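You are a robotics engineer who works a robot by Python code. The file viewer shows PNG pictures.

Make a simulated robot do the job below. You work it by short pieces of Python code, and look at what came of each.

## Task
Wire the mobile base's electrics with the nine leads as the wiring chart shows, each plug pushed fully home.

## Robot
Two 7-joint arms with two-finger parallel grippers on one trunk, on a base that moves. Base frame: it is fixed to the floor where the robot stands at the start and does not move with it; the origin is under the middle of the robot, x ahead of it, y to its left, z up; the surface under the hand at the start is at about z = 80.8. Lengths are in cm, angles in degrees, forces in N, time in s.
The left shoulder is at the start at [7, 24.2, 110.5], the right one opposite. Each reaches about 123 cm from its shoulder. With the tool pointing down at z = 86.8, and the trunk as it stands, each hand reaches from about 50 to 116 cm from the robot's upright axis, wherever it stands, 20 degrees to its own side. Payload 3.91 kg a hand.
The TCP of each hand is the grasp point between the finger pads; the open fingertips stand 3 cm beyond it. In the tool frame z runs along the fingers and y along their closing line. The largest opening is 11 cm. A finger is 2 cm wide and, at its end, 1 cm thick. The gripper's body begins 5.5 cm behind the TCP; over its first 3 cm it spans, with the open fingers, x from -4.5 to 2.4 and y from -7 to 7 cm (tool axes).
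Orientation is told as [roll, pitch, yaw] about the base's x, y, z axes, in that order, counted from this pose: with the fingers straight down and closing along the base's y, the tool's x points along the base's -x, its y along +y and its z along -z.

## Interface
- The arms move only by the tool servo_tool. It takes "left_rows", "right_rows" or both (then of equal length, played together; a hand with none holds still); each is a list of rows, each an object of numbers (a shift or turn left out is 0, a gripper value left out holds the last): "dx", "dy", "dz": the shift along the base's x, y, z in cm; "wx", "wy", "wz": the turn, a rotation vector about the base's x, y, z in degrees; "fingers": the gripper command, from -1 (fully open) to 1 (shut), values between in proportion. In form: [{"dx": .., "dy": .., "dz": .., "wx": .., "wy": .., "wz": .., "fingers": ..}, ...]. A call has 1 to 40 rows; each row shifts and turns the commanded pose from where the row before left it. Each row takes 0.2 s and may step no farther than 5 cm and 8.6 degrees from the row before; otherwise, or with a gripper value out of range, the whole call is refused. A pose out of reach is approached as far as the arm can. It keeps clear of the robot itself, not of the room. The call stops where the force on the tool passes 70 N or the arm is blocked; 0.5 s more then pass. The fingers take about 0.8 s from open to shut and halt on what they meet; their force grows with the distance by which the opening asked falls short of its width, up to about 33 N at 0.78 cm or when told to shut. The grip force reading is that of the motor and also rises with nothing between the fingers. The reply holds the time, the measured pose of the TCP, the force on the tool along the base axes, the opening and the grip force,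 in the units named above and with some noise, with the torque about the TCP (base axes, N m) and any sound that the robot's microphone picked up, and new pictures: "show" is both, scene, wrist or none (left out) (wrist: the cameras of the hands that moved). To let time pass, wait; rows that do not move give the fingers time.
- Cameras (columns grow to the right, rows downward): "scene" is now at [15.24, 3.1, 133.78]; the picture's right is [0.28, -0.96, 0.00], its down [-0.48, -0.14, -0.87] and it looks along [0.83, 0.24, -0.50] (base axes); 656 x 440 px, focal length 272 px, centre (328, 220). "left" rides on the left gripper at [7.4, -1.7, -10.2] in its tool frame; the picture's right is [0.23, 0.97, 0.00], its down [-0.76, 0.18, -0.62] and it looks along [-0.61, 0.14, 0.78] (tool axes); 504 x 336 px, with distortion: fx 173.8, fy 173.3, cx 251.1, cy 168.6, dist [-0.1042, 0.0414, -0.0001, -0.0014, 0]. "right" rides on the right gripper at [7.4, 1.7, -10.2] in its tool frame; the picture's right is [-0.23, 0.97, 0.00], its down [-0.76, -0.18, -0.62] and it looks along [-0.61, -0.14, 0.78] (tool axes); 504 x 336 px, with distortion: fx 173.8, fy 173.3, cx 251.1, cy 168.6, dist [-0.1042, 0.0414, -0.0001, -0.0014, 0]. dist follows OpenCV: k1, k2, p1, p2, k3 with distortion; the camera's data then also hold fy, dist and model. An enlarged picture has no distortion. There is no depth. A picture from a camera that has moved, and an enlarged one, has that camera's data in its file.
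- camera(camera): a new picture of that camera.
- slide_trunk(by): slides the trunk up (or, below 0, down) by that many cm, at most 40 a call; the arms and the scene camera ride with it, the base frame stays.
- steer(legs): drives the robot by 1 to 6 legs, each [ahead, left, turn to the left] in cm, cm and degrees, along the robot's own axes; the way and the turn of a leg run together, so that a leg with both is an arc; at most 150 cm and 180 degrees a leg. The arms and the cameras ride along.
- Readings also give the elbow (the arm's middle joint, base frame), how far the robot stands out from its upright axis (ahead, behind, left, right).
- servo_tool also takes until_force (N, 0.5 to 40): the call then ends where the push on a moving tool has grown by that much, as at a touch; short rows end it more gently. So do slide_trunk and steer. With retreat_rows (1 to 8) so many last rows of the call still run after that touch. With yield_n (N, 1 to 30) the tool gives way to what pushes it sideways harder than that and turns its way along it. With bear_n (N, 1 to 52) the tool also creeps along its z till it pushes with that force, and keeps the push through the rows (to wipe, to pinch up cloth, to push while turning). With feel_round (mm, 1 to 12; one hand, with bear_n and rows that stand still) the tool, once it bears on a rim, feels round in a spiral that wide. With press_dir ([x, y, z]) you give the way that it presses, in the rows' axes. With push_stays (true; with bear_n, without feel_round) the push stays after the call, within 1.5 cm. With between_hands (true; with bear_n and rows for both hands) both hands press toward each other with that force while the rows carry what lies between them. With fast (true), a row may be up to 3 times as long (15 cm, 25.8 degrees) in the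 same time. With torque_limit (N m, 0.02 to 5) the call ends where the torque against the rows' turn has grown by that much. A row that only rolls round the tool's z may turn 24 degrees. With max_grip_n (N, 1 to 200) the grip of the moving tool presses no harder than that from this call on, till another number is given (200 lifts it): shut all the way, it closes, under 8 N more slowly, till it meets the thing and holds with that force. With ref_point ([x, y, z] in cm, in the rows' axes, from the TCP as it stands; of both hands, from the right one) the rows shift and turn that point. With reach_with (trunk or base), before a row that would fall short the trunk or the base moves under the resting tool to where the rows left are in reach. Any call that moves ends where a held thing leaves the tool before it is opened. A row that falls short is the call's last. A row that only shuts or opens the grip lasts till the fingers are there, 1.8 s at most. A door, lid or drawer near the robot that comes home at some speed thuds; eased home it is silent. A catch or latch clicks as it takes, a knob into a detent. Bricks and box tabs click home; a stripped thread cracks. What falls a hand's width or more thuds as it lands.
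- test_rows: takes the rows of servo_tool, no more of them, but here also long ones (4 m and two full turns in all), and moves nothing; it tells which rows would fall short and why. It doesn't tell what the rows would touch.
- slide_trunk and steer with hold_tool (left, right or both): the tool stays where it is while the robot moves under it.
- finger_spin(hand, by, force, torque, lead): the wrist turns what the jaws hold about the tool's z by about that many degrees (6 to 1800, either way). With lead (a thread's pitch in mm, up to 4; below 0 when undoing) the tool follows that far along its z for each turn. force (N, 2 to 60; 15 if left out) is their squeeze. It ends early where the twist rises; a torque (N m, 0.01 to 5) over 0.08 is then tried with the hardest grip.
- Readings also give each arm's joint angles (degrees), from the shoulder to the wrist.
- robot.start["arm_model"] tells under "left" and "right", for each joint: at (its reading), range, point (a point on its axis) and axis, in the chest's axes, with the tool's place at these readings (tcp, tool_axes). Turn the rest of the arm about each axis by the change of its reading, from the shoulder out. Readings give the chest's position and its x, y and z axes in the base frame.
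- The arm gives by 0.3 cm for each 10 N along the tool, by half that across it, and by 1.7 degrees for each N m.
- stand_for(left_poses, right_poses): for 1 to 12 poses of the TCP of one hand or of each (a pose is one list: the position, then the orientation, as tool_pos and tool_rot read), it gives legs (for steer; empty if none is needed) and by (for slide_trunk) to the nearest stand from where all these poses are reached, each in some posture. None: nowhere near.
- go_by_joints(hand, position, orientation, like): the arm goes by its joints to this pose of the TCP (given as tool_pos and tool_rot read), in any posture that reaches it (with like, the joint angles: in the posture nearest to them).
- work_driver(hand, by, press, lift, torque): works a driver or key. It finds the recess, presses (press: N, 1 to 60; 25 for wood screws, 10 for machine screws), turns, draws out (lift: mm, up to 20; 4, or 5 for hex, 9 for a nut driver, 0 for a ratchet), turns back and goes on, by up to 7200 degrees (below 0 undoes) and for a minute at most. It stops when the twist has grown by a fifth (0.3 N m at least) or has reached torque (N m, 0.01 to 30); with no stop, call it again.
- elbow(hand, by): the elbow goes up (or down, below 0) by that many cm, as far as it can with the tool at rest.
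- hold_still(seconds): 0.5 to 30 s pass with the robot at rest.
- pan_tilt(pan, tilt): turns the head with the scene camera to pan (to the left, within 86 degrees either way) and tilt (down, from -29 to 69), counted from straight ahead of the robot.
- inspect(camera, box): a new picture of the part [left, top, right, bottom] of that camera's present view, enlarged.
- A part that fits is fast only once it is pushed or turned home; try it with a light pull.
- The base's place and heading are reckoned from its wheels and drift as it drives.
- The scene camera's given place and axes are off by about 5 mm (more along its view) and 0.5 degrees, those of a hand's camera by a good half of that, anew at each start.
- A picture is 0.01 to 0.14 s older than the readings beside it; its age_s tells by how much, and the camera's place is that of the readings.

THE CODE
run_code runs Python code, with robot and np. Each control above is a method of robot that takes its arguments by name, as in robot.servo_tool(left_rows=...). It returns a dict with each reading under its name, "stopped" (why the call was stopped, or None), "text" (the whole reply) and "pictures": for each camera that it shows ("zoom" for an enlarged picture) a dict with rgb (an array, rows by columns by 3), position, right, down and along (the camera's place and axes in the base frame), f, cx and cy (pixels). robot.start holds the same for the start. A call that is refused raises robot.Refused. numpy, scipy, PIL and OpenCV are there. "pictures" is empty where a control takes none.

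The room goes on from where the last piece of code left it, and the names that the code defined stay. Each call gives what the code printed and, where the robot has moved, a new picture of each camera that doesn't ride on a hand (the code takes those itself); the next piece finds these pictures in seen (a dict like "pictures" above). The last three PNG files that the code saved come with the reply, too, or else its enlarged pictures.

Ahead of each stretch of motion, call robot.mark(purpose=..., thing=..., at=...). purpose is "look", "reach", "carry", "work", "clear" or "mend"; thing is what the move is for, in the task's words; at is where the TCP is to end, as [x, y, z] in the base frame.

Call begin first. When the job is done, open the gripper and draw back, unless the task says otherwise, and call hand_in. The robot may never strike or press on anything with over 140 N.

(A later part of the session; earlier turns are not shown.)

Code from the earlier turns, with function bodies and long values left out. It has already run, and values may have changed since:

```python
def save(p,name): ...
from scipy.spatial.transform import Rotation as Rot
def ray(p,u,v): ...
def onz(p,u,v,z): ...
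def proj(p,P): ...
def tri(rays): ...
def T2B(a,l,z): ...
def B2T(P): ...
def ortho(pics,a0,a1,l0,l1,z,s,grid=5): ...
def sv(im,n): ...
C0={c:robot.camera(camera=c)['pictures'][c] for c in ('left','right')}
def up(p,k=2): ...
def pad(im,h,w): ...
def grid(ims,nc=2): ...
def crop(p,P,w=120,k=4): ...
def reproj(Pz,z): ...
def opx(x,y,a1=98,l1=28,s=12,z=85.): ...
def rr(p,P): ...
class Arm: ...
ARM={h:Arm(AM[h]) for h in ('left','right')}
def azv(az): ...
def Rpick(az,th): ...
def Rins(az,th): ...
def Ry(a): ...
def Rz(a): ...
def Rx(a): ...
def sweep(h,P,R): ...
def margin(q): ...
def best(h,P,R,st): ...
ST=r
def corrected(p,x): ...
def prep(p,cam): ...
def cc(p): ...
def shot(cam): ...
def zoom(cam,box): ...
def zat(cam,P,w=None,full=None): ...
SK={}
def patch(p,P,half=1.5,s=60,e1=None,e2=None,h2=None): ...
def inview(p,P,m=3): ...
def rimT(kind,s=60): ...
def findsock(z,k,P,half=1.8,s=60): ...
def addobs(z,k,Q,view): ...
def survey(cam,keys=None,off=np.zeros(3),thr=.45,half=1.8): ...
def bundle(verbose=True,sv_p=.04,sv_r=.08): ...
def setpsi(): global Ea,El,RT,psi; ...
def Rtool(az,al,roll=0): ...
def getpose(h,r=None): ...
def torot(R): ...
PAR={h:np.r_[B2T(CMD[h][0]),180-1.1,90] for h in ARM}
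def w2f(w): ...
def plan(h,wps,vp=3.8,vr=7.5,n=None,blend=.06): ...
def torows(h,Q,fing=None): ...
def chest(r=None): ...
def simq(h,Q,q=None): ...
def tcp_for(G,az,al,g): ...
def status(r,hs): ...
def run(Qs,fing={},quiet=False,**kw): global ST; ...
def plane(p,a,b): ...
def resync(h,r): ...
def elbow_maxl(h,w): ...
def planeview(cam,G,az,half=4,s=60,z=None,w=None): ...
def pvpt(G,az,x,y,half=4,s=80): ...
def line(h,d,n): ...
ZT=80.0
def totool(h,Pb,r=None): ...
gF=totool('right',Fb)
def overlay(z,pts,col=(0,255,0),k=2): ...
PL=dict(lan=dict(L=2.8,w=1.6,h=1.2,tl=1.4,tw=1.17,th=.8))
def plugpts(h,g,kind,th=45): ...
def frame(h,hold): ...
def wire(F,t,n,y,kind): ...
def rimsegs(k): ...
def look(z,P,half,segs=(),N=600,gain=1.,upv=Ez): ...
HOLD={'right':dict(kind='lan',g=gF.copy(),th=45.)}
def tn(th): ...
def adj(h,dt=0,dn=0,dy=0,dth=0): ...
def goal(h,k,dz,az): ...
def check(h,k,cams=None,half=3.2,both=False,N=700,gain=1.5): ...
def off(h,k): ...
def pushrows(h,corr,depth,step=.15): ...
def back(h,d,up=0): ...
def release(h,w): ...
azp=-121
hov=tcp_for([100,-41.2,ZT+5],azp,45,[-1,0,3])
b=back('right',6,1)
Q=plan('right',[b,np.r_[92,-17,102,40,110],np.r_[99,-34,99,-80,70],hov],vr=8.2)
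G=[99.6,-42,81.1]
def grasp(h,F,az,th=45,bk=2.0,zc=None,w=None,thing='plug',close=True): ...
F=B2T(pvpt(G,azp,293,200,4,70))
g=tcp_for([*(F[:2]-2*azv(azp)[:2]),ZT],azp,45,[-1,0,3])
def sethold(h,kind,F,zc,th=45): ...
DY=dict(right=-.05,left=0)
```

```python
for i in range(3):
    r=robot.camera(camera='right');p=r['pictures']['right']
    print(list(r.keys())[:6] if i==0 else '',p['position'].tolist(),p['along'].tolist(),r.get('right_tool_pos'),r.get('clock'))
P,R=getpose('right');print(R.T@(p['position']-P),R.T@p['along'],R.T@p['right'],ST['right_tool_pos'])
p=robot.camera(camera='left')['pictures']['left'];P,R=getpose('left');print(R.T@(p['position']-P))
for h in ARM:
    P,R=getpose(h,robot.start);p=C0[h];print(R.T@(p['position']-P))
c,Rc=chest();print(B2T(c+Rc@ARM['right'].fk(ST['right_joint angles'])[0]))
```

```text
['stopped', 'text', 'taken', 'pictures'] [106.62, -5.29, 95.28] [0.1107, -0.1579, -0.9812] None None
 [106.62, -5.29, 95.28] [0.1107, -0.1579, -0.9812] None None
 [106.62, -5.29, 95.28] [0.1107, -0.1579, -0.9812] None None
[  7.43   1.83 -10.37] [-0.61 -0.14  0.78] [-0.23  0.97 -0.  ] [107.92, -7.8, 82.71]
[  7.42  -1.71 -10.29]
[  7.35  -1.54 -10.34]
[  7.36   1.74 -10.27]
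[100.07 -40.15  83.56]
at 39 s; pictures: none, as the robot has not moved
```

```python
getpose_read=getpose
def mount(h):
    sg=1 if h=='right' else -1;s,c=np.sin(np.radians(13))*sg,np.cos(np.radians(13));sp,cp=np.sin(np.radians(38.5)),np.cos(np.radians(38.5))
    right=np.array([-s,c,0]);along=np.array([-sp*c,-sp*s,cp]);return np.array([7.38,1.7*sg,-10.25]),np.stack([right,np.cross(along,right),along],1)
_pc={}
def getpose(h,r=None):
    key=(h,ST['clock'])
    if key not in _pc:
        p=shot(h);Rc=np.stack([p['right0'],p['down0'],p['along0']],1);mp,mR=mount(h);R=Rc@mR.T;_pc[key]=(p['pos0']-R@mp,R)
    return _pc[key]
for h in ARM:
    P,R=getpose(h);P2,R2=getpose_read(h);print(P-P2,np.degrees(Rot.from_matrix(R@R2.T).as_rotvec()))
HOLD['right']['g']=np.array([.7,-.05,4.12])
resync('right',ST)
def check(h,k,cams=None,half=3.2,both=False,N=700,gain=1.5):
    fr=frame(h,HOLD[h]);segs=wire(*fr,HOLD[h]['kind'])+(rimsegs(k) if k else []);Pm=fr[0]
    zz=[zat(c,Pm,w=130 if c==h else None) for c in (cams or (h,'scene'))]
    if k: print('front - socket',B2T(fr[0]-SK[k]),'axis',B2T(fr[1])*57.3,'y',B2T(fr[3])*57.3)
    sv(grid([look(z,Pm,half,sg,N=N,gain=gain,upv=-fr[1]) for sg in (((),segs) if both else (segs,)) for z in zz],len(zz)),'b.png')
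    return zz
hv=goal('right','L2',1.35+1.2,-90);p0=PAR['right']
Q=plan('right',[p0+[-2,0,7,3,8],np.r_[86,-37,96,-102,100],hv+[0,-1,3,0,0],hv])
print(len(Q),robot.test_rows(right_rows=torows('right',Q))['text'])
robot.mark(purpose='carry',thing='blue lead to COMPUTER: LAN 2',at=T2B(*hv[:3]).tolist())
r=run(dict(right=Q))
ims=survey('scene')+survey('right');bundle();setpsi()
zz=check('right','L2',both=True)
```

```text
[-0.01  0.01  0.06] [ 0.15 -0.01  0.1 ]
[-0.08  0.09  0.12] [ 0.07 -0.22 -0.2 ]
17 every row is in reach
t=43.2 stopped=None
 right tcp [ 80.41 -28.59  90.46] err [ 0.23 -0.04  0.08] rot [-0.16  0.55 -0.21] F [-0.1   0.35 -0.2 ] w 1.49 gf 33.1
   q [ 61.  60. -92. 113. -76.  38. 122.] elbow [ 51.13 -79.06 122.21]
  NOTE right joints allow a turn about the tool's z of: [50.0, -290.0] | stops so far: 1
n 109 rms 0.26 worst [(3, 'STOP', 0.8), (6, 'CDC', 0.7), (6, 'C', 0.6)]
scene [ 0.17 -0.53 -0.48  0.29 -0.49 -0.24] [0.15 0.16 0.12 0.1  0.1  0.1 ]
left [-0.26  0.03  0.05 -0.01 -0.36 -0.01] [0.09 0.1  0.12 0.12 0.09 0.11]
right [-0.01 -0.08 -0.35 -0.04 -0.17 -0.36] [0.05 0.11 0.05 0.07 0.11 0.07]
heights [85.83 84.62 84.01 84.52 84.51 84.52 84.03 84.03] sd 0.11 0.05
psi 17.705675484797844
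front - socket [ 0.12 -0.06  2.53] axis [ -0.55  -0.16 -57.3 ] y [-57.3    0.34   0.55]
at 43 s; pictures: scene, b.png
```

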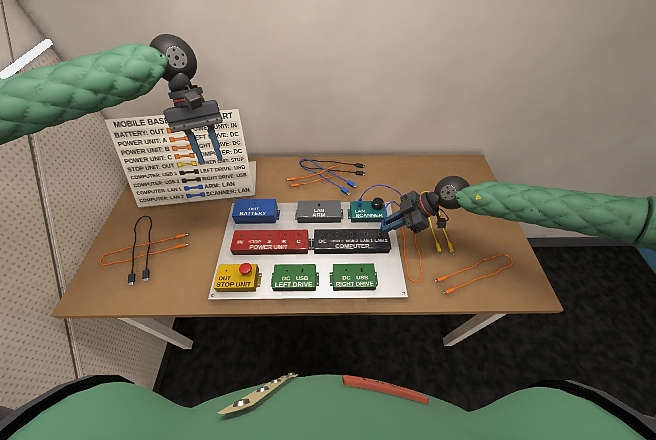

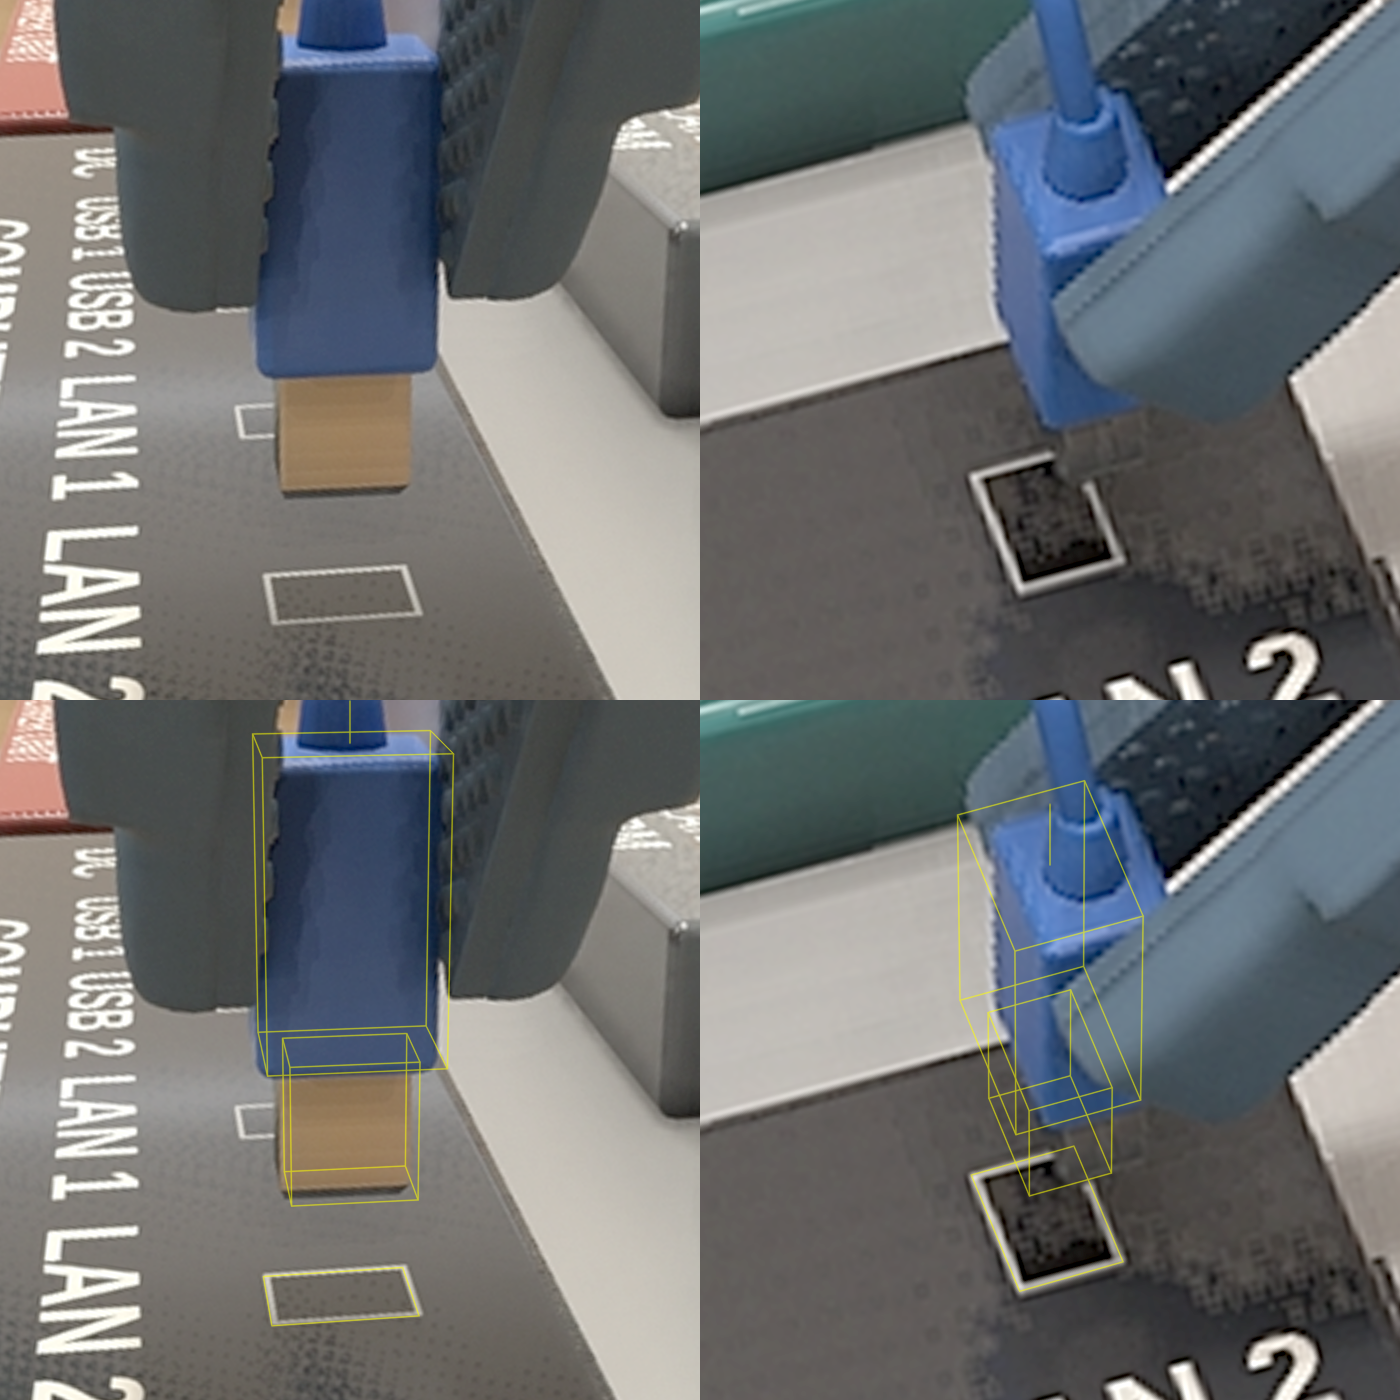

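```python
adj('right',dn=.24,dy=.04,dt=-.03);PL['lan'].update(w=1.5,L=2.6,h=1.2,tw=1.1,th=.8,tl=1.25)
zz=check('right','L2',both=False,N=800)
```

```text
front - socket [ 0.08 -0.3   2.56] axis [ -0.55  -0.16 -57.3 ] y [-57.3    0.34   0.55]
at 43 s; pictures: b.png
```

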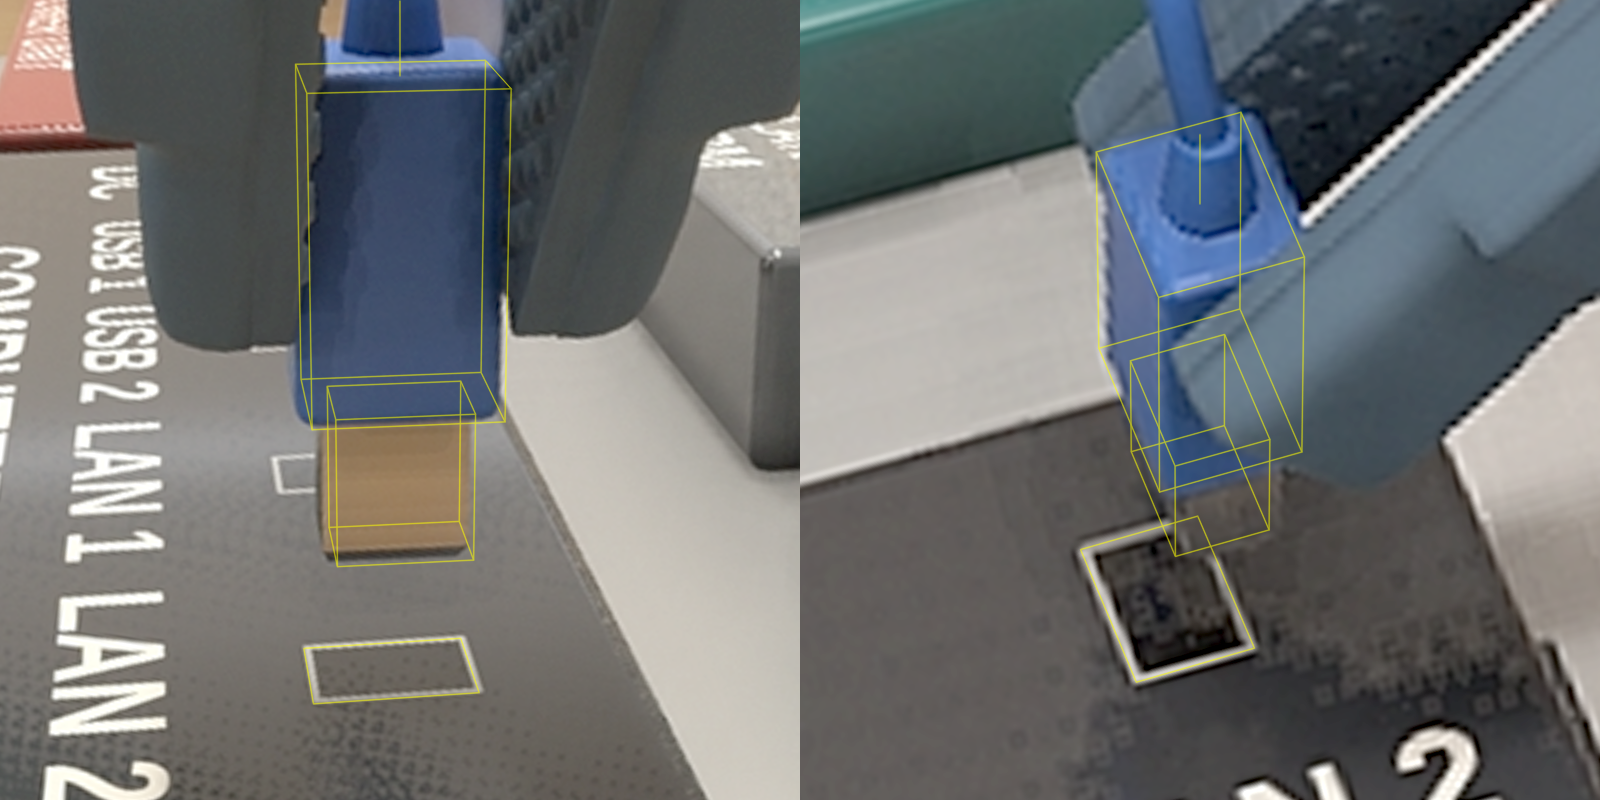

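```python
adj('right',dn=.04,dy=.07,dt=-.03)
def tomouth(h,k,az,dz=.25):
    resync(h,ST);gl=goal(h,k,PL[HOLD[h]['kind']]['tl']+dz,az)
    robot.mark(purpose='work',thing=NAME[k],at=T2B(*goal(h,k,0,az)[:3]).tolist())
    r=run({h:plan(h,[gl],vp=.8)},quiet=True);print('at mouth',off(h,k));return r
NAME=dict(BAT='plug into BATTERY: OUT',ARM='plug into ARM: LAN',SCAN='plug into SCANNER: LAN',IN='plug into POWER UNIT: IN',STOP='plug into POWER UNIT: STOP',A='plug into POWER UNIT: A',B='plug into POWER UNIT: B',C='plug into POWER UNIT: C',CDC='plug into COMPUTER: DC',U1='plug into COMPUTER: USB 1',U2='plug into COMPUTER: USB 2',L1='plug into COMPUTER: LAN 1',L2='plug into COMPUTER: LAN 2',SO='plug into STOP UNIT: OUT',LDC='plug into LEFT DRIVE: DC',LU='plug into LEFT DRIVE: USB',RDC='plug into RIGHT DRIVE: DC',RU='plug into RIGHT DRIVE: USB')
def push(h,k,over=.35,F=14,step=.17):
    o=off(h,k);robot.mark(purpose='work',thing=NAME[k],at=T2B(*(PAR[h][:3]-o)).tolist())
    r=run({h:pushrows(h,-o[:2],o[2]+over,step)},until_force=F);print('after push',off(h,k));return r
def pull(h,k,F=4.):
    f=B2T(ST[h+'_force']);d=[f[0]*.015,f[1]*.02,(f[2]+F)*.028]
    r=run({h:np.vstack([line(h,d,2)]+[line(h,d,1)]*2)},quiet=True);print('pull force',B2T(r[h+'_force']),'off',off(h,k),[l for l in r['text'].split('\n') if 'heard' in l]);return r
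tomouth('right','L2',-90)
r=push('right','L2')
zz=check('right','L2',both=True)
```

```text
at mouth [-0.07  0.05  1.38]
t=47.2 stopped=None
 right tcp [ 80.36 -28.47  87.85] err [-0.03  0.02  0.26] rot [ 1.   -0.11  0.19] F [ 0.26  2.12 10.  ] w 1.49 gf 32.8
   q [ 59.  59. -93. 111. -74.  36. 118.] elbow [ 50.85 -78.15 120.94]
  NOTE right joints allow a turn about the tool's z of: [110.0, -290.0] | heard: snap | stops so far: 1
after push [0.03 0.03 0.03]
front - socket [0.03 0.03 0.03] axis [  0.11   1.   -57.29] y [-57.3   -0.19  -0.11]
at 47 s; pictures: scene, b.png
```

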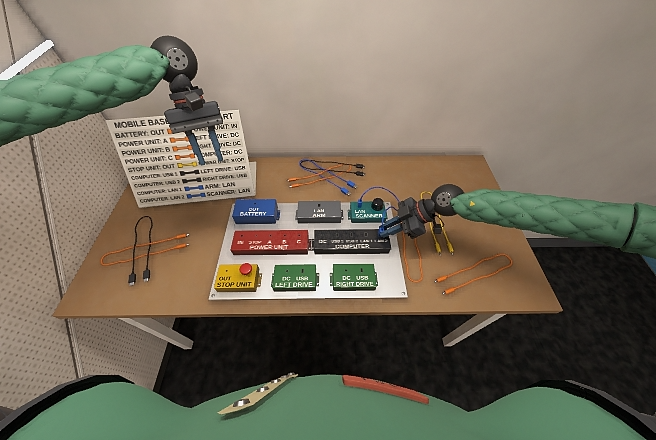

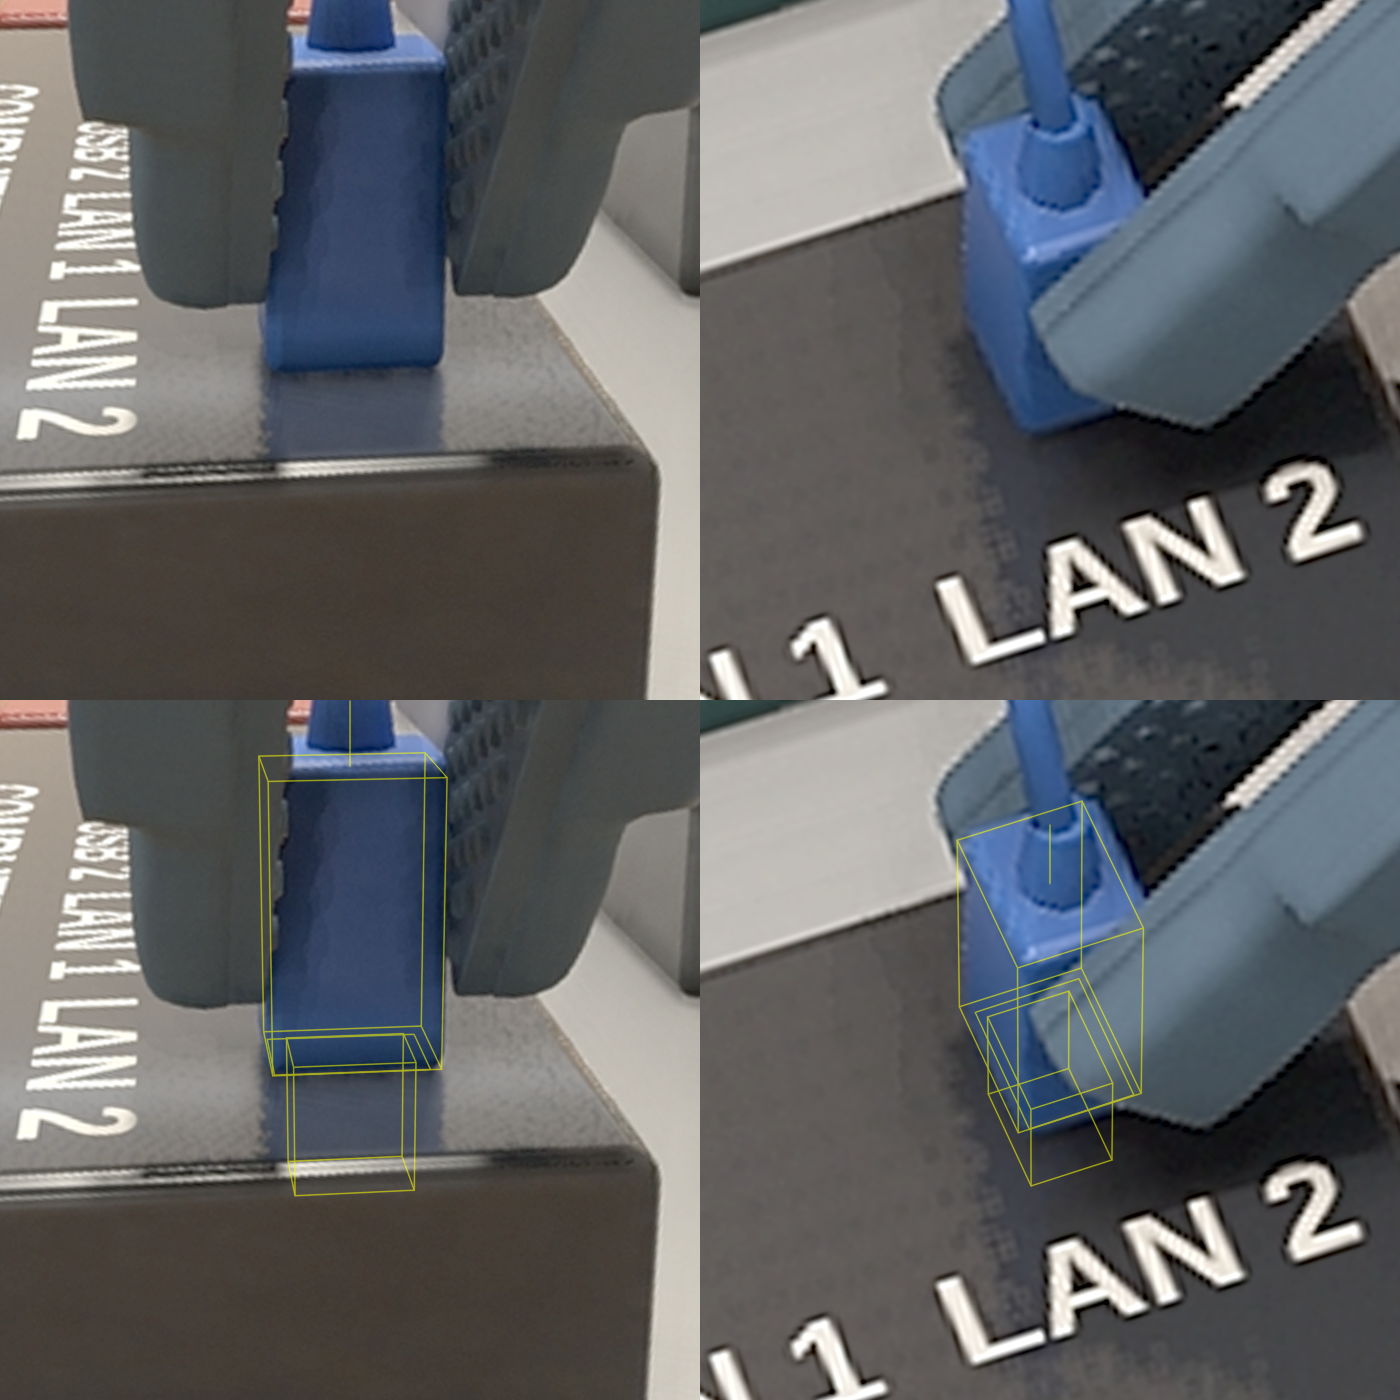

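```python
pull('right','L2')
def overview(a0=55,a1=124,l0=-72,l1=68,z=80.5,s=11,name='a.png'):
    S=shot('scene');c=proj(S,np.array([T2B(a,l,z) for a in(a0,a1) for l in(l0,l1)]));u0,v0=np.maximum(c.min(0),0);u1,v1=np.minimum(c.max(0),[656,440])
    tl=[zoom('scene',[min(u,546),min(v,366),min(u,546)+110,min(v,366)+74]) for v in np.arange(v0,v1,66) for u in np.arange(u0,u1,100)]
    im=ortho([S]+tl,a0,a1,l0,l1,z,s);sv(im,name);return im
im=overview(72,124,-50,26,s=20)
sv(grid([up(zat('left',T2B(108,-8,80.5),w=150),1.5),zat('scene',T2B(95,-25,88),w=110)]),'b.png')
```

```text
pull force [ 1.93  2.74 -0.9 ] off [-0.11 -0.   -0.  ] []
at 48 s; pictures: scene, a.png, b.png
```

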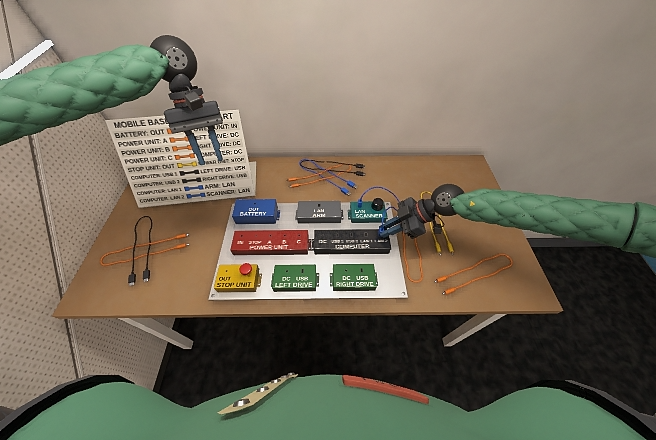

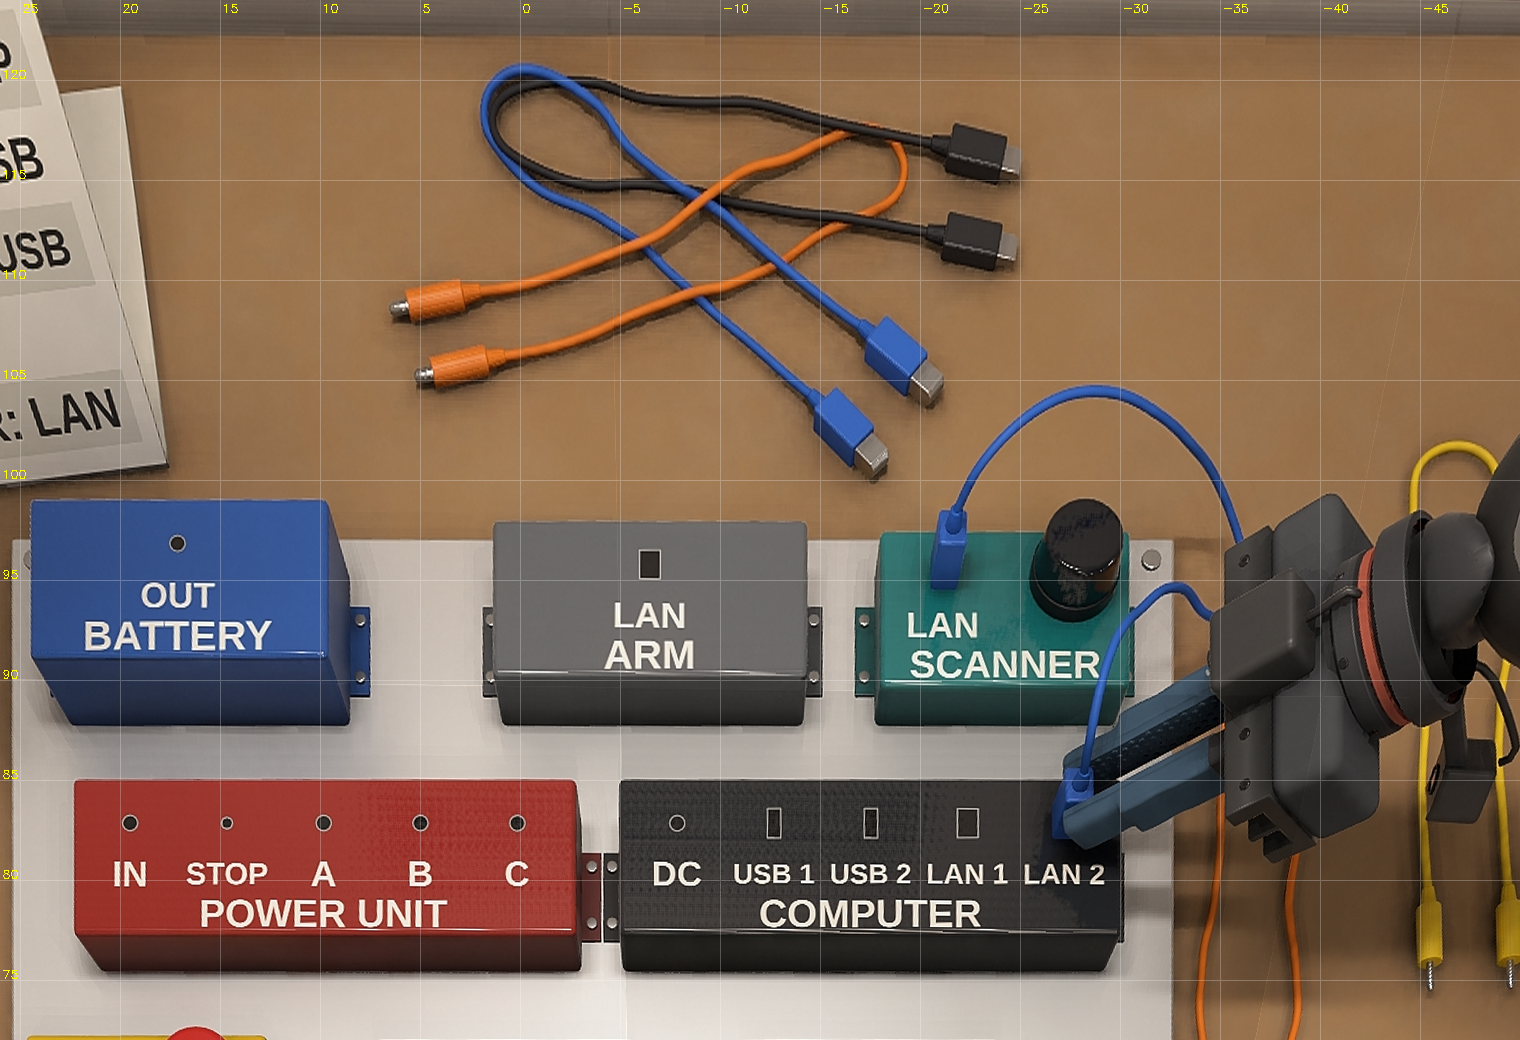

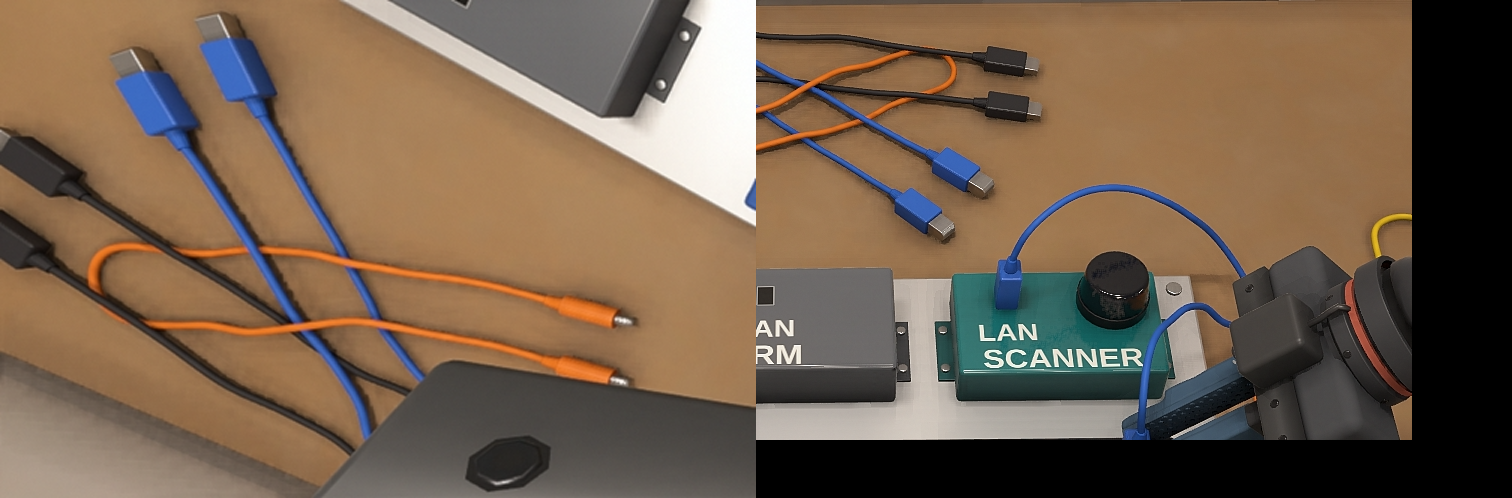

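```python
r=run(dict(right=np.vstack([line('right',[.02,.04,.14],1)]*3)),quiet=True);print(B2T(r['right_force']),off('right','L2'))
b=back('right',7,2)
robot.mark(purpose='clear',thing='blue plug in COMPUTER: LAN 2',at=T2B(*b[:3]).tolist())
release('right',2.6)
b=back('right',7,2);azp=100
hov=tcp_for([109.2,4,ZT+5],azp,45,[-1,0,3])
Q=plan('right',[b,np.r_[82,-37,104,-65,120],np.r_[100,-12,104,50,70],hov],vr=8.2)
print(len(Q),robot.test_rows(right_rows=torows('right',Q)[:40])['text'])
np.set_printoptions(precision=0);print(simq('right',Q)[::4]);np.set_printoptions(precision=2)
print(PAR['left'])
```

```text
[ 1.23  0.55 -5.7 ] [ 0.03 -0.04  0.04]
31 every row is in reach
[[  60.   59.  -93.  110.  -75.   37.  120.    0.   52.  -79.  121.]
 [  67.   64.  -90.  113.  -71.   52.  115.    0.   50.  -81.  127.]
 [  77.   57.  -91.  111.  -77.   75.  101.    0.   56.  -78.  130.]
 [  81.   45.  -94.  107.  -88.   83.   82.    0.   65.  -71.  130.]
 [  83.   38.  -96.  104. -100.   81.   59.    0.   70.  -65.  131.]
 [  82.   34.  -96.  101. -106.   69.   31.    0.   72.  -62.  130.]
 [  75.   28.  -93.   89.  -99.   51.   -7.    0.   73.  -57.  125.]
 [  64.   14.  -83.   61.  -73.   54.  -65.    0.   74.  -45.  115.]]
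[ 85.72  19.92 114.32 199.84  65.3 ]
at 50 s; pictures: scene
```

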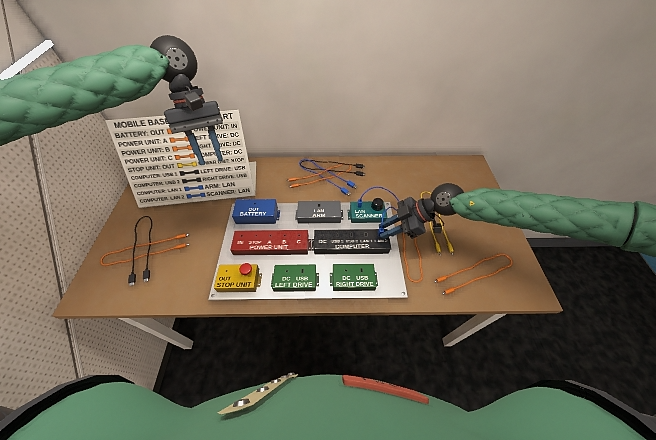

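```python
robot.mark(purpose='reach',thing='orange lead of the back pile, first plug',at=T2B(*hov[:3]).tolist())
r=run(dict(right=Q),fing=dict(right=2.6))
G=[109,4.2,80.55]
sv(grid([planeview('right',G,azp,4,70),planeview('scene',G,azp,4,70)]),'b.png')
sv(up(shot('right'),2),'a.png')
```

```text
t=56.2 stopped=None
 right tcp [109.43   2.57  87.72] err [-0.02 -0.04 -0.1 ] rot [-0.14 -0.46  0.26] F [0.88 0.14 0.6 ] w 2.57 gf 0.0
   q [ 63.  12. -80.  58. -72.  58. -73.] elbow [ 73.26 -42.71 113.24]
  NOTE right joints allow a turn about the tool's z of: [280.0, -90.0] | stops so far: 1
at 56 s; pictures: scene, b.png, a.png
```

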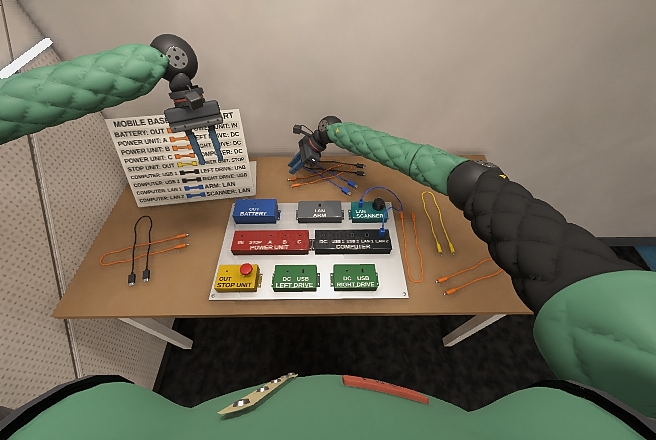

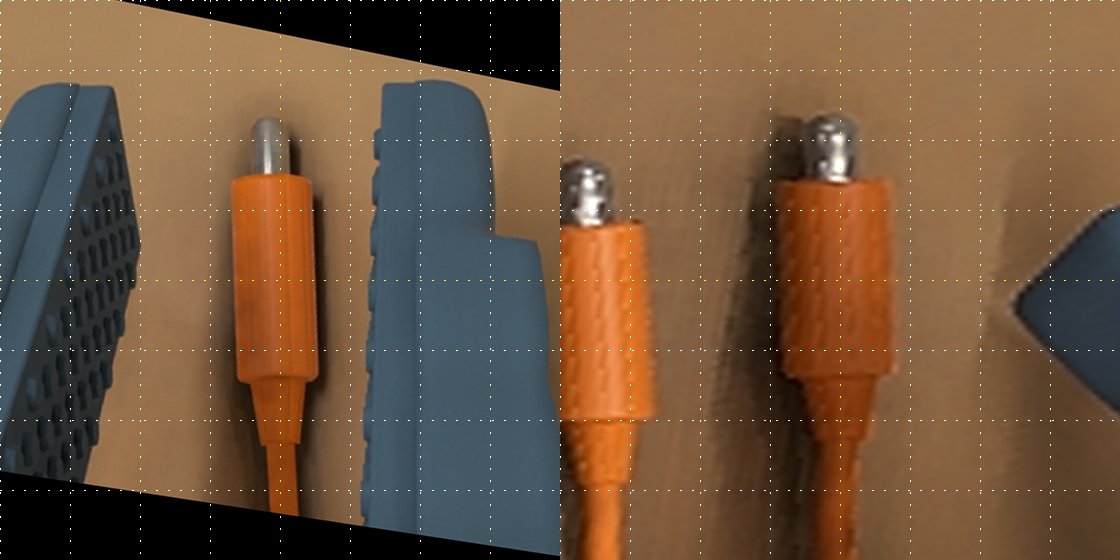

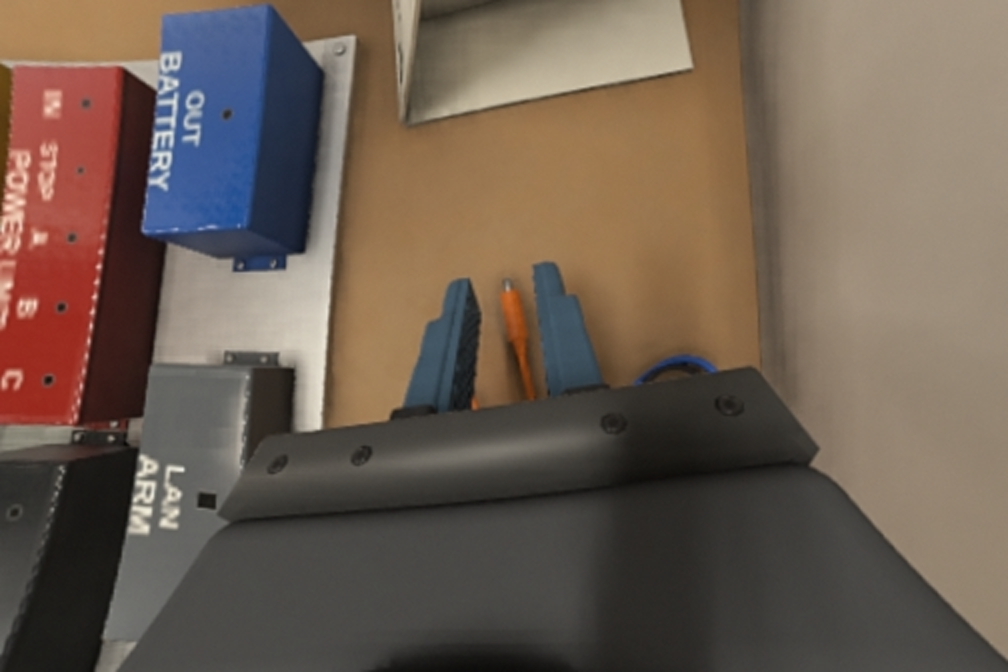

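```python
ims=survey('scene')+survey('right');bundle();setpsi()
PL['dc']=dict(L=2.8,w=1.15,h=1.15,tl=.92,tw=.55,th=.55);DY['right']=.05
resync('right',ST)
F=B2T(pvpt(G,azp,271,180,4,70));azp=102
r=grasp('right',F,azp,bk=1.9,thing='orange lead of the back pile, first plug')
sethold('right','dc',F,80.6)
zz=check('right',None,N=700)
```

```text
n 133 rms 0.3 worst [(3, 'STOP', 0.9), (12, 'C', 0.8), (3, 'BAT', 0.8)]
scene [ 0.13 -0.51 -0.45  0.3  -0.47 -0.18] [0.11 0.14 0.09 0.09 0.08 0.07]
left [-0.26  0.11  0.13 -0.01 -0.4   0.06] [0.08 0.09 0.08 0.1  0.08 0.08]
right [-0.04 -0.14 -0.33 -0.06 -0.22 -0.31] [0.04 0.05 0.04 0.05 0.07 0.06]
heights [85.75 84.55 83.95 84.44 84.44 84.44 83.95 83.95] sd 0.05 0.04
psi 17.626034162714063
t=59.4 stopped=stopped in row 7 (right hand): the force on the tool changed by as much as was asked; the commanded pose now lies on the row's line, as far along as the tool got
 right tcp [109.18   2.2   82.76] err [-0.16 -0.02  0.18] rot [-0.09  0.53 -0.06] F [-0.66 -0.42  1.1 ] w 2.57 gf 0.2
   q [ 60.  10. -79.  51. -70.  59. -80.] elbow [ 72.43 -40.01 111.04]
  NOTE right joints allow a turn about the tool's z of: [280.0, -90.0] | stops so far: 1 | stopped in row 7 (right hand): the force on the tool changed by as much as was asked; the commanded pose now lies on the row's line, as far along as the tool got
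corner [108.86   3.58  79.93]
t=60.5 stopped=None
 right tcp [109.23   2.29  82.77] err [0.05 0.09 0.01] rot [-0.17 -0.27 -0.04] F [-0.17  0.79 -0.4 ] w 1.02 gf 33.5
   q [ 60.  10. -80.  52. -71.  59. -80.] elbow [ 72.74 -40.2  111.06]
  NOTE right joints allow a turn about the tool's z of: [280.0, -90.0] | stops so far: 1
hold [0.85 0.05 3.9 ]
at 61 s; pictures: scene, b.png
```

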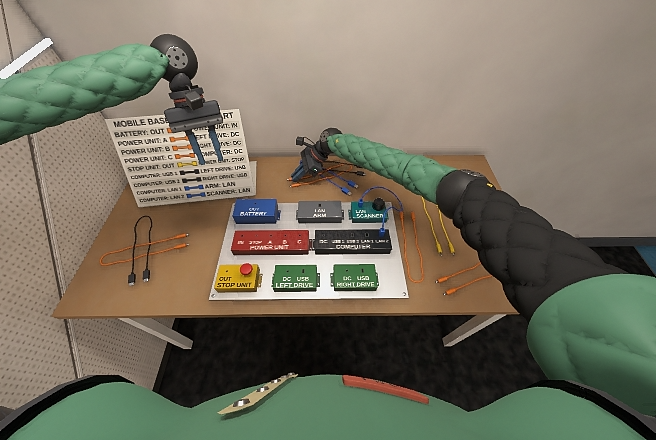

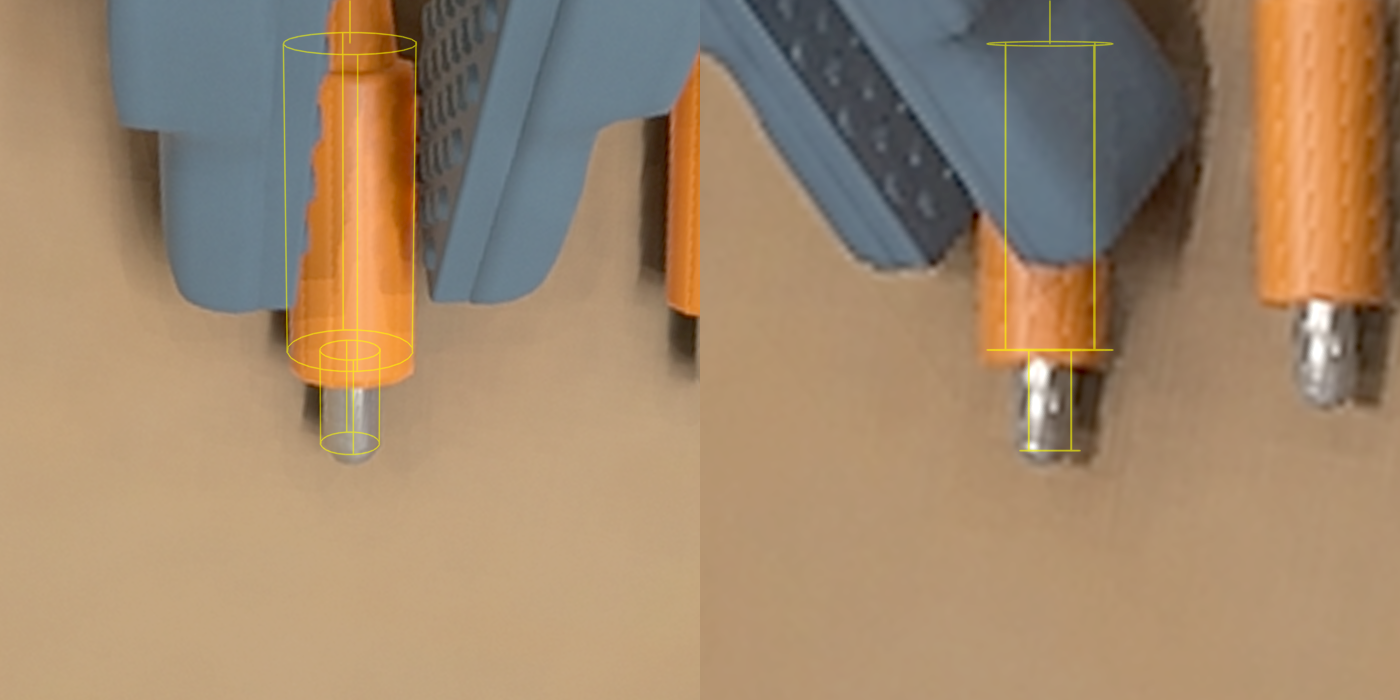

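```python
adj('right',dt=.14);PL['dc'].update(L=2.7,tl=.9)
resync('right',ST)
Q=plan('right',[[109,1,92,102,48],[108,-7,103,102,55],[107,-17,110,102,60]],vp=2.5)
robot.mark(purpose='carry',thing='orange lead, drawn out of the back pile',at=T2B(*Q[-1][:3]).tolist())
r=run(dict(right=Q))
def pile(P=(110,-10,86),w=110,wl=170):
    sv(grid([up(zat('scene',T2B(*P),w=w),1.3),up(zat('left',T2B(*P),w=wl),1.6)]),'b.png')
pile()
```

```text
t=64.4 stopped=None
 right tcp [107.06 -17.12 110.1 ] err [ 0.06 -0.12  0.1 ] rot [0.28 0.37 0.24] F [-0.17  0.79 -0.2 ] w 1.02 gf 33.0
   q [ 79.  33. -83.  83. -74.  73. -59.] elbow [ 71.69 -60.94 128.39]
  NOTE right joints allow a turn about the tool's z of: [260.0, -110.0] | stops so far: 1
at 65 s; pictures: scene, b.png
```

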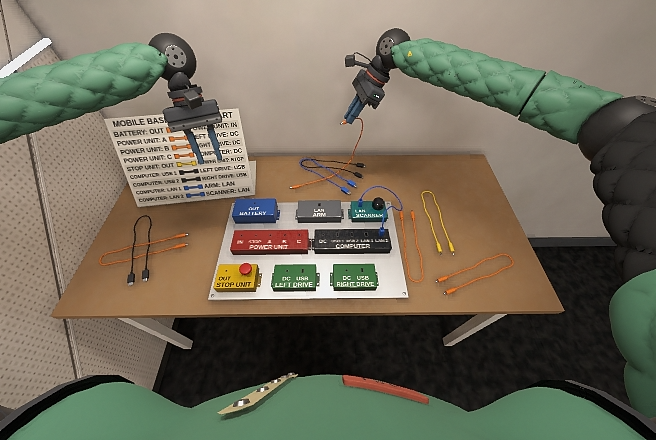

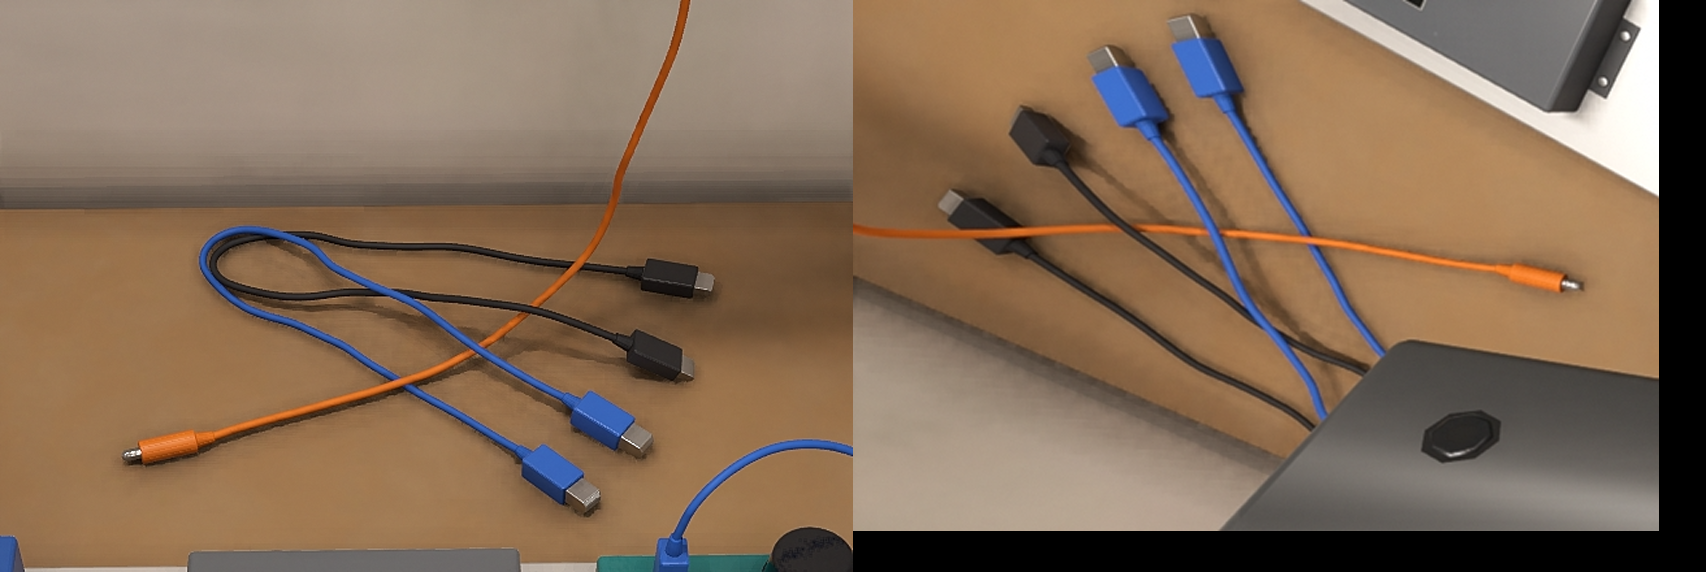

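```python
Q=plan('right',[[108,-30,109,102,65],[108,-44,110,102,70]],vp=2.)
robot.mark(purpose='carry',thing='orange lead, drawn out of the back pile',at=T2B(*Q[-1][:3]).tolist())
r=run(dict(right=Q))
pile((110,-18,84))
```

```text
t=68.8 stopped=None
 right tcp [108.01 -44.04 110.16] err [ 0.01 -0.04  0.16] rot [0.05 0.16 0.29] F [0.78 0.8  0.2 ] w 1.02 gf 32.8
   q [ 80.  48. -83.  80. -78.  82. -74.] elbow [ 62.88 -72.02 131.04]
  NOTE right joints allow a turn about the tool's z of: [250.0, -90.0] | stops so far: 1
at 69 s; pictures: scene, b.png
```

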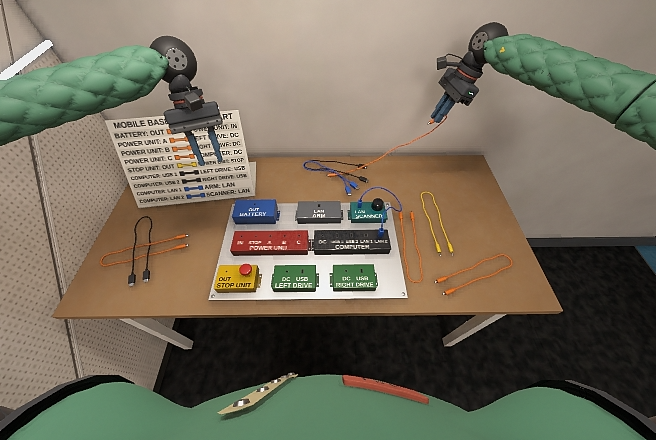

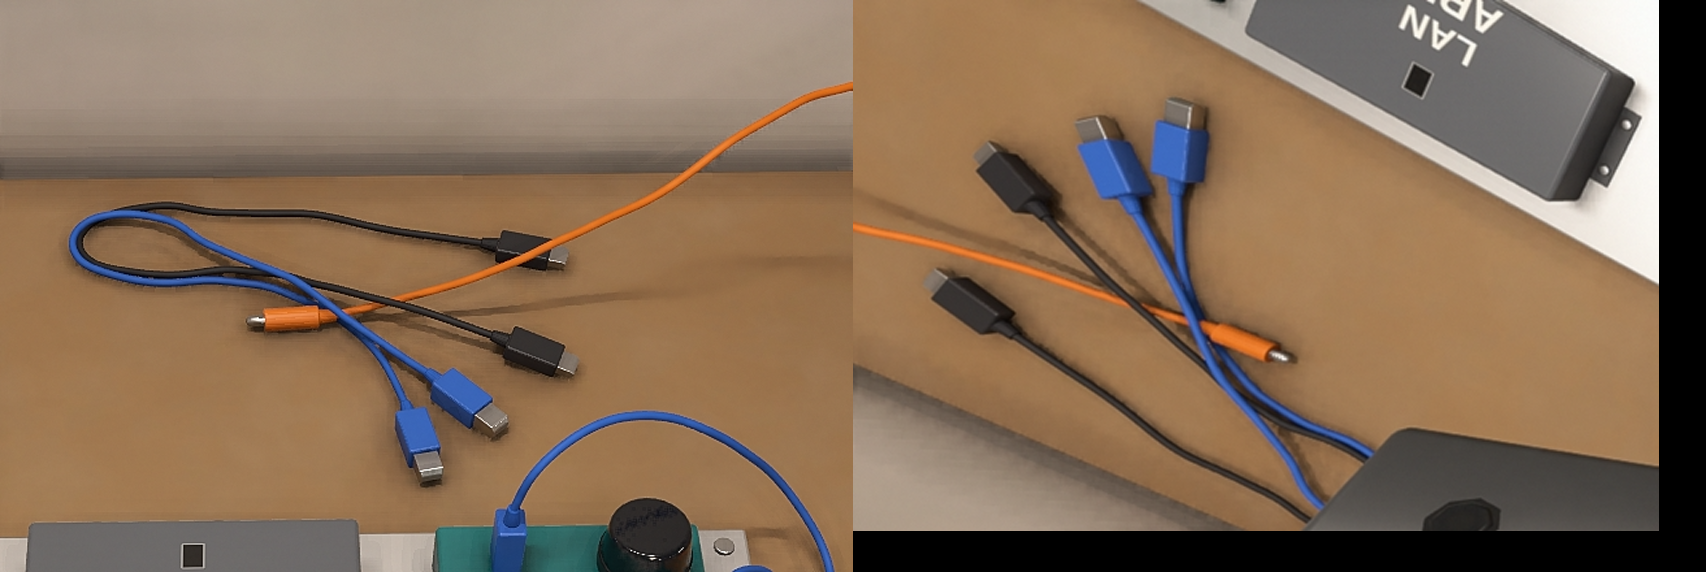

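```python
Q=plan('right',[[107,-54,111,102,72]],vp=1.5)
robot.mark(purpose='carry',thing='orange lead, drawn out of the back pile',at=T2B(*Q[-1][:3]).tolist())
r=run(dict(right=Q))
pile((110,-18,84))
```

```text
t=71.3 stopped=None
 right tcp [107.02 -54.05 111.16] err [ 0.02 -0.05  0.16] rot [0.29 0.32 0.41] F [-0.57  0.18 -0.8 ] w 1.02 gf 33.6
   q [ 81.  54. -83.  77. -77.  85. -81.] elbow [ 59.55 -75.2  132.13]
  NOTE right joints allow a turn about the tool's z of: [260.0, -90.0] | stops so far: 1
at 72 s; pictures: scene, b.png
```

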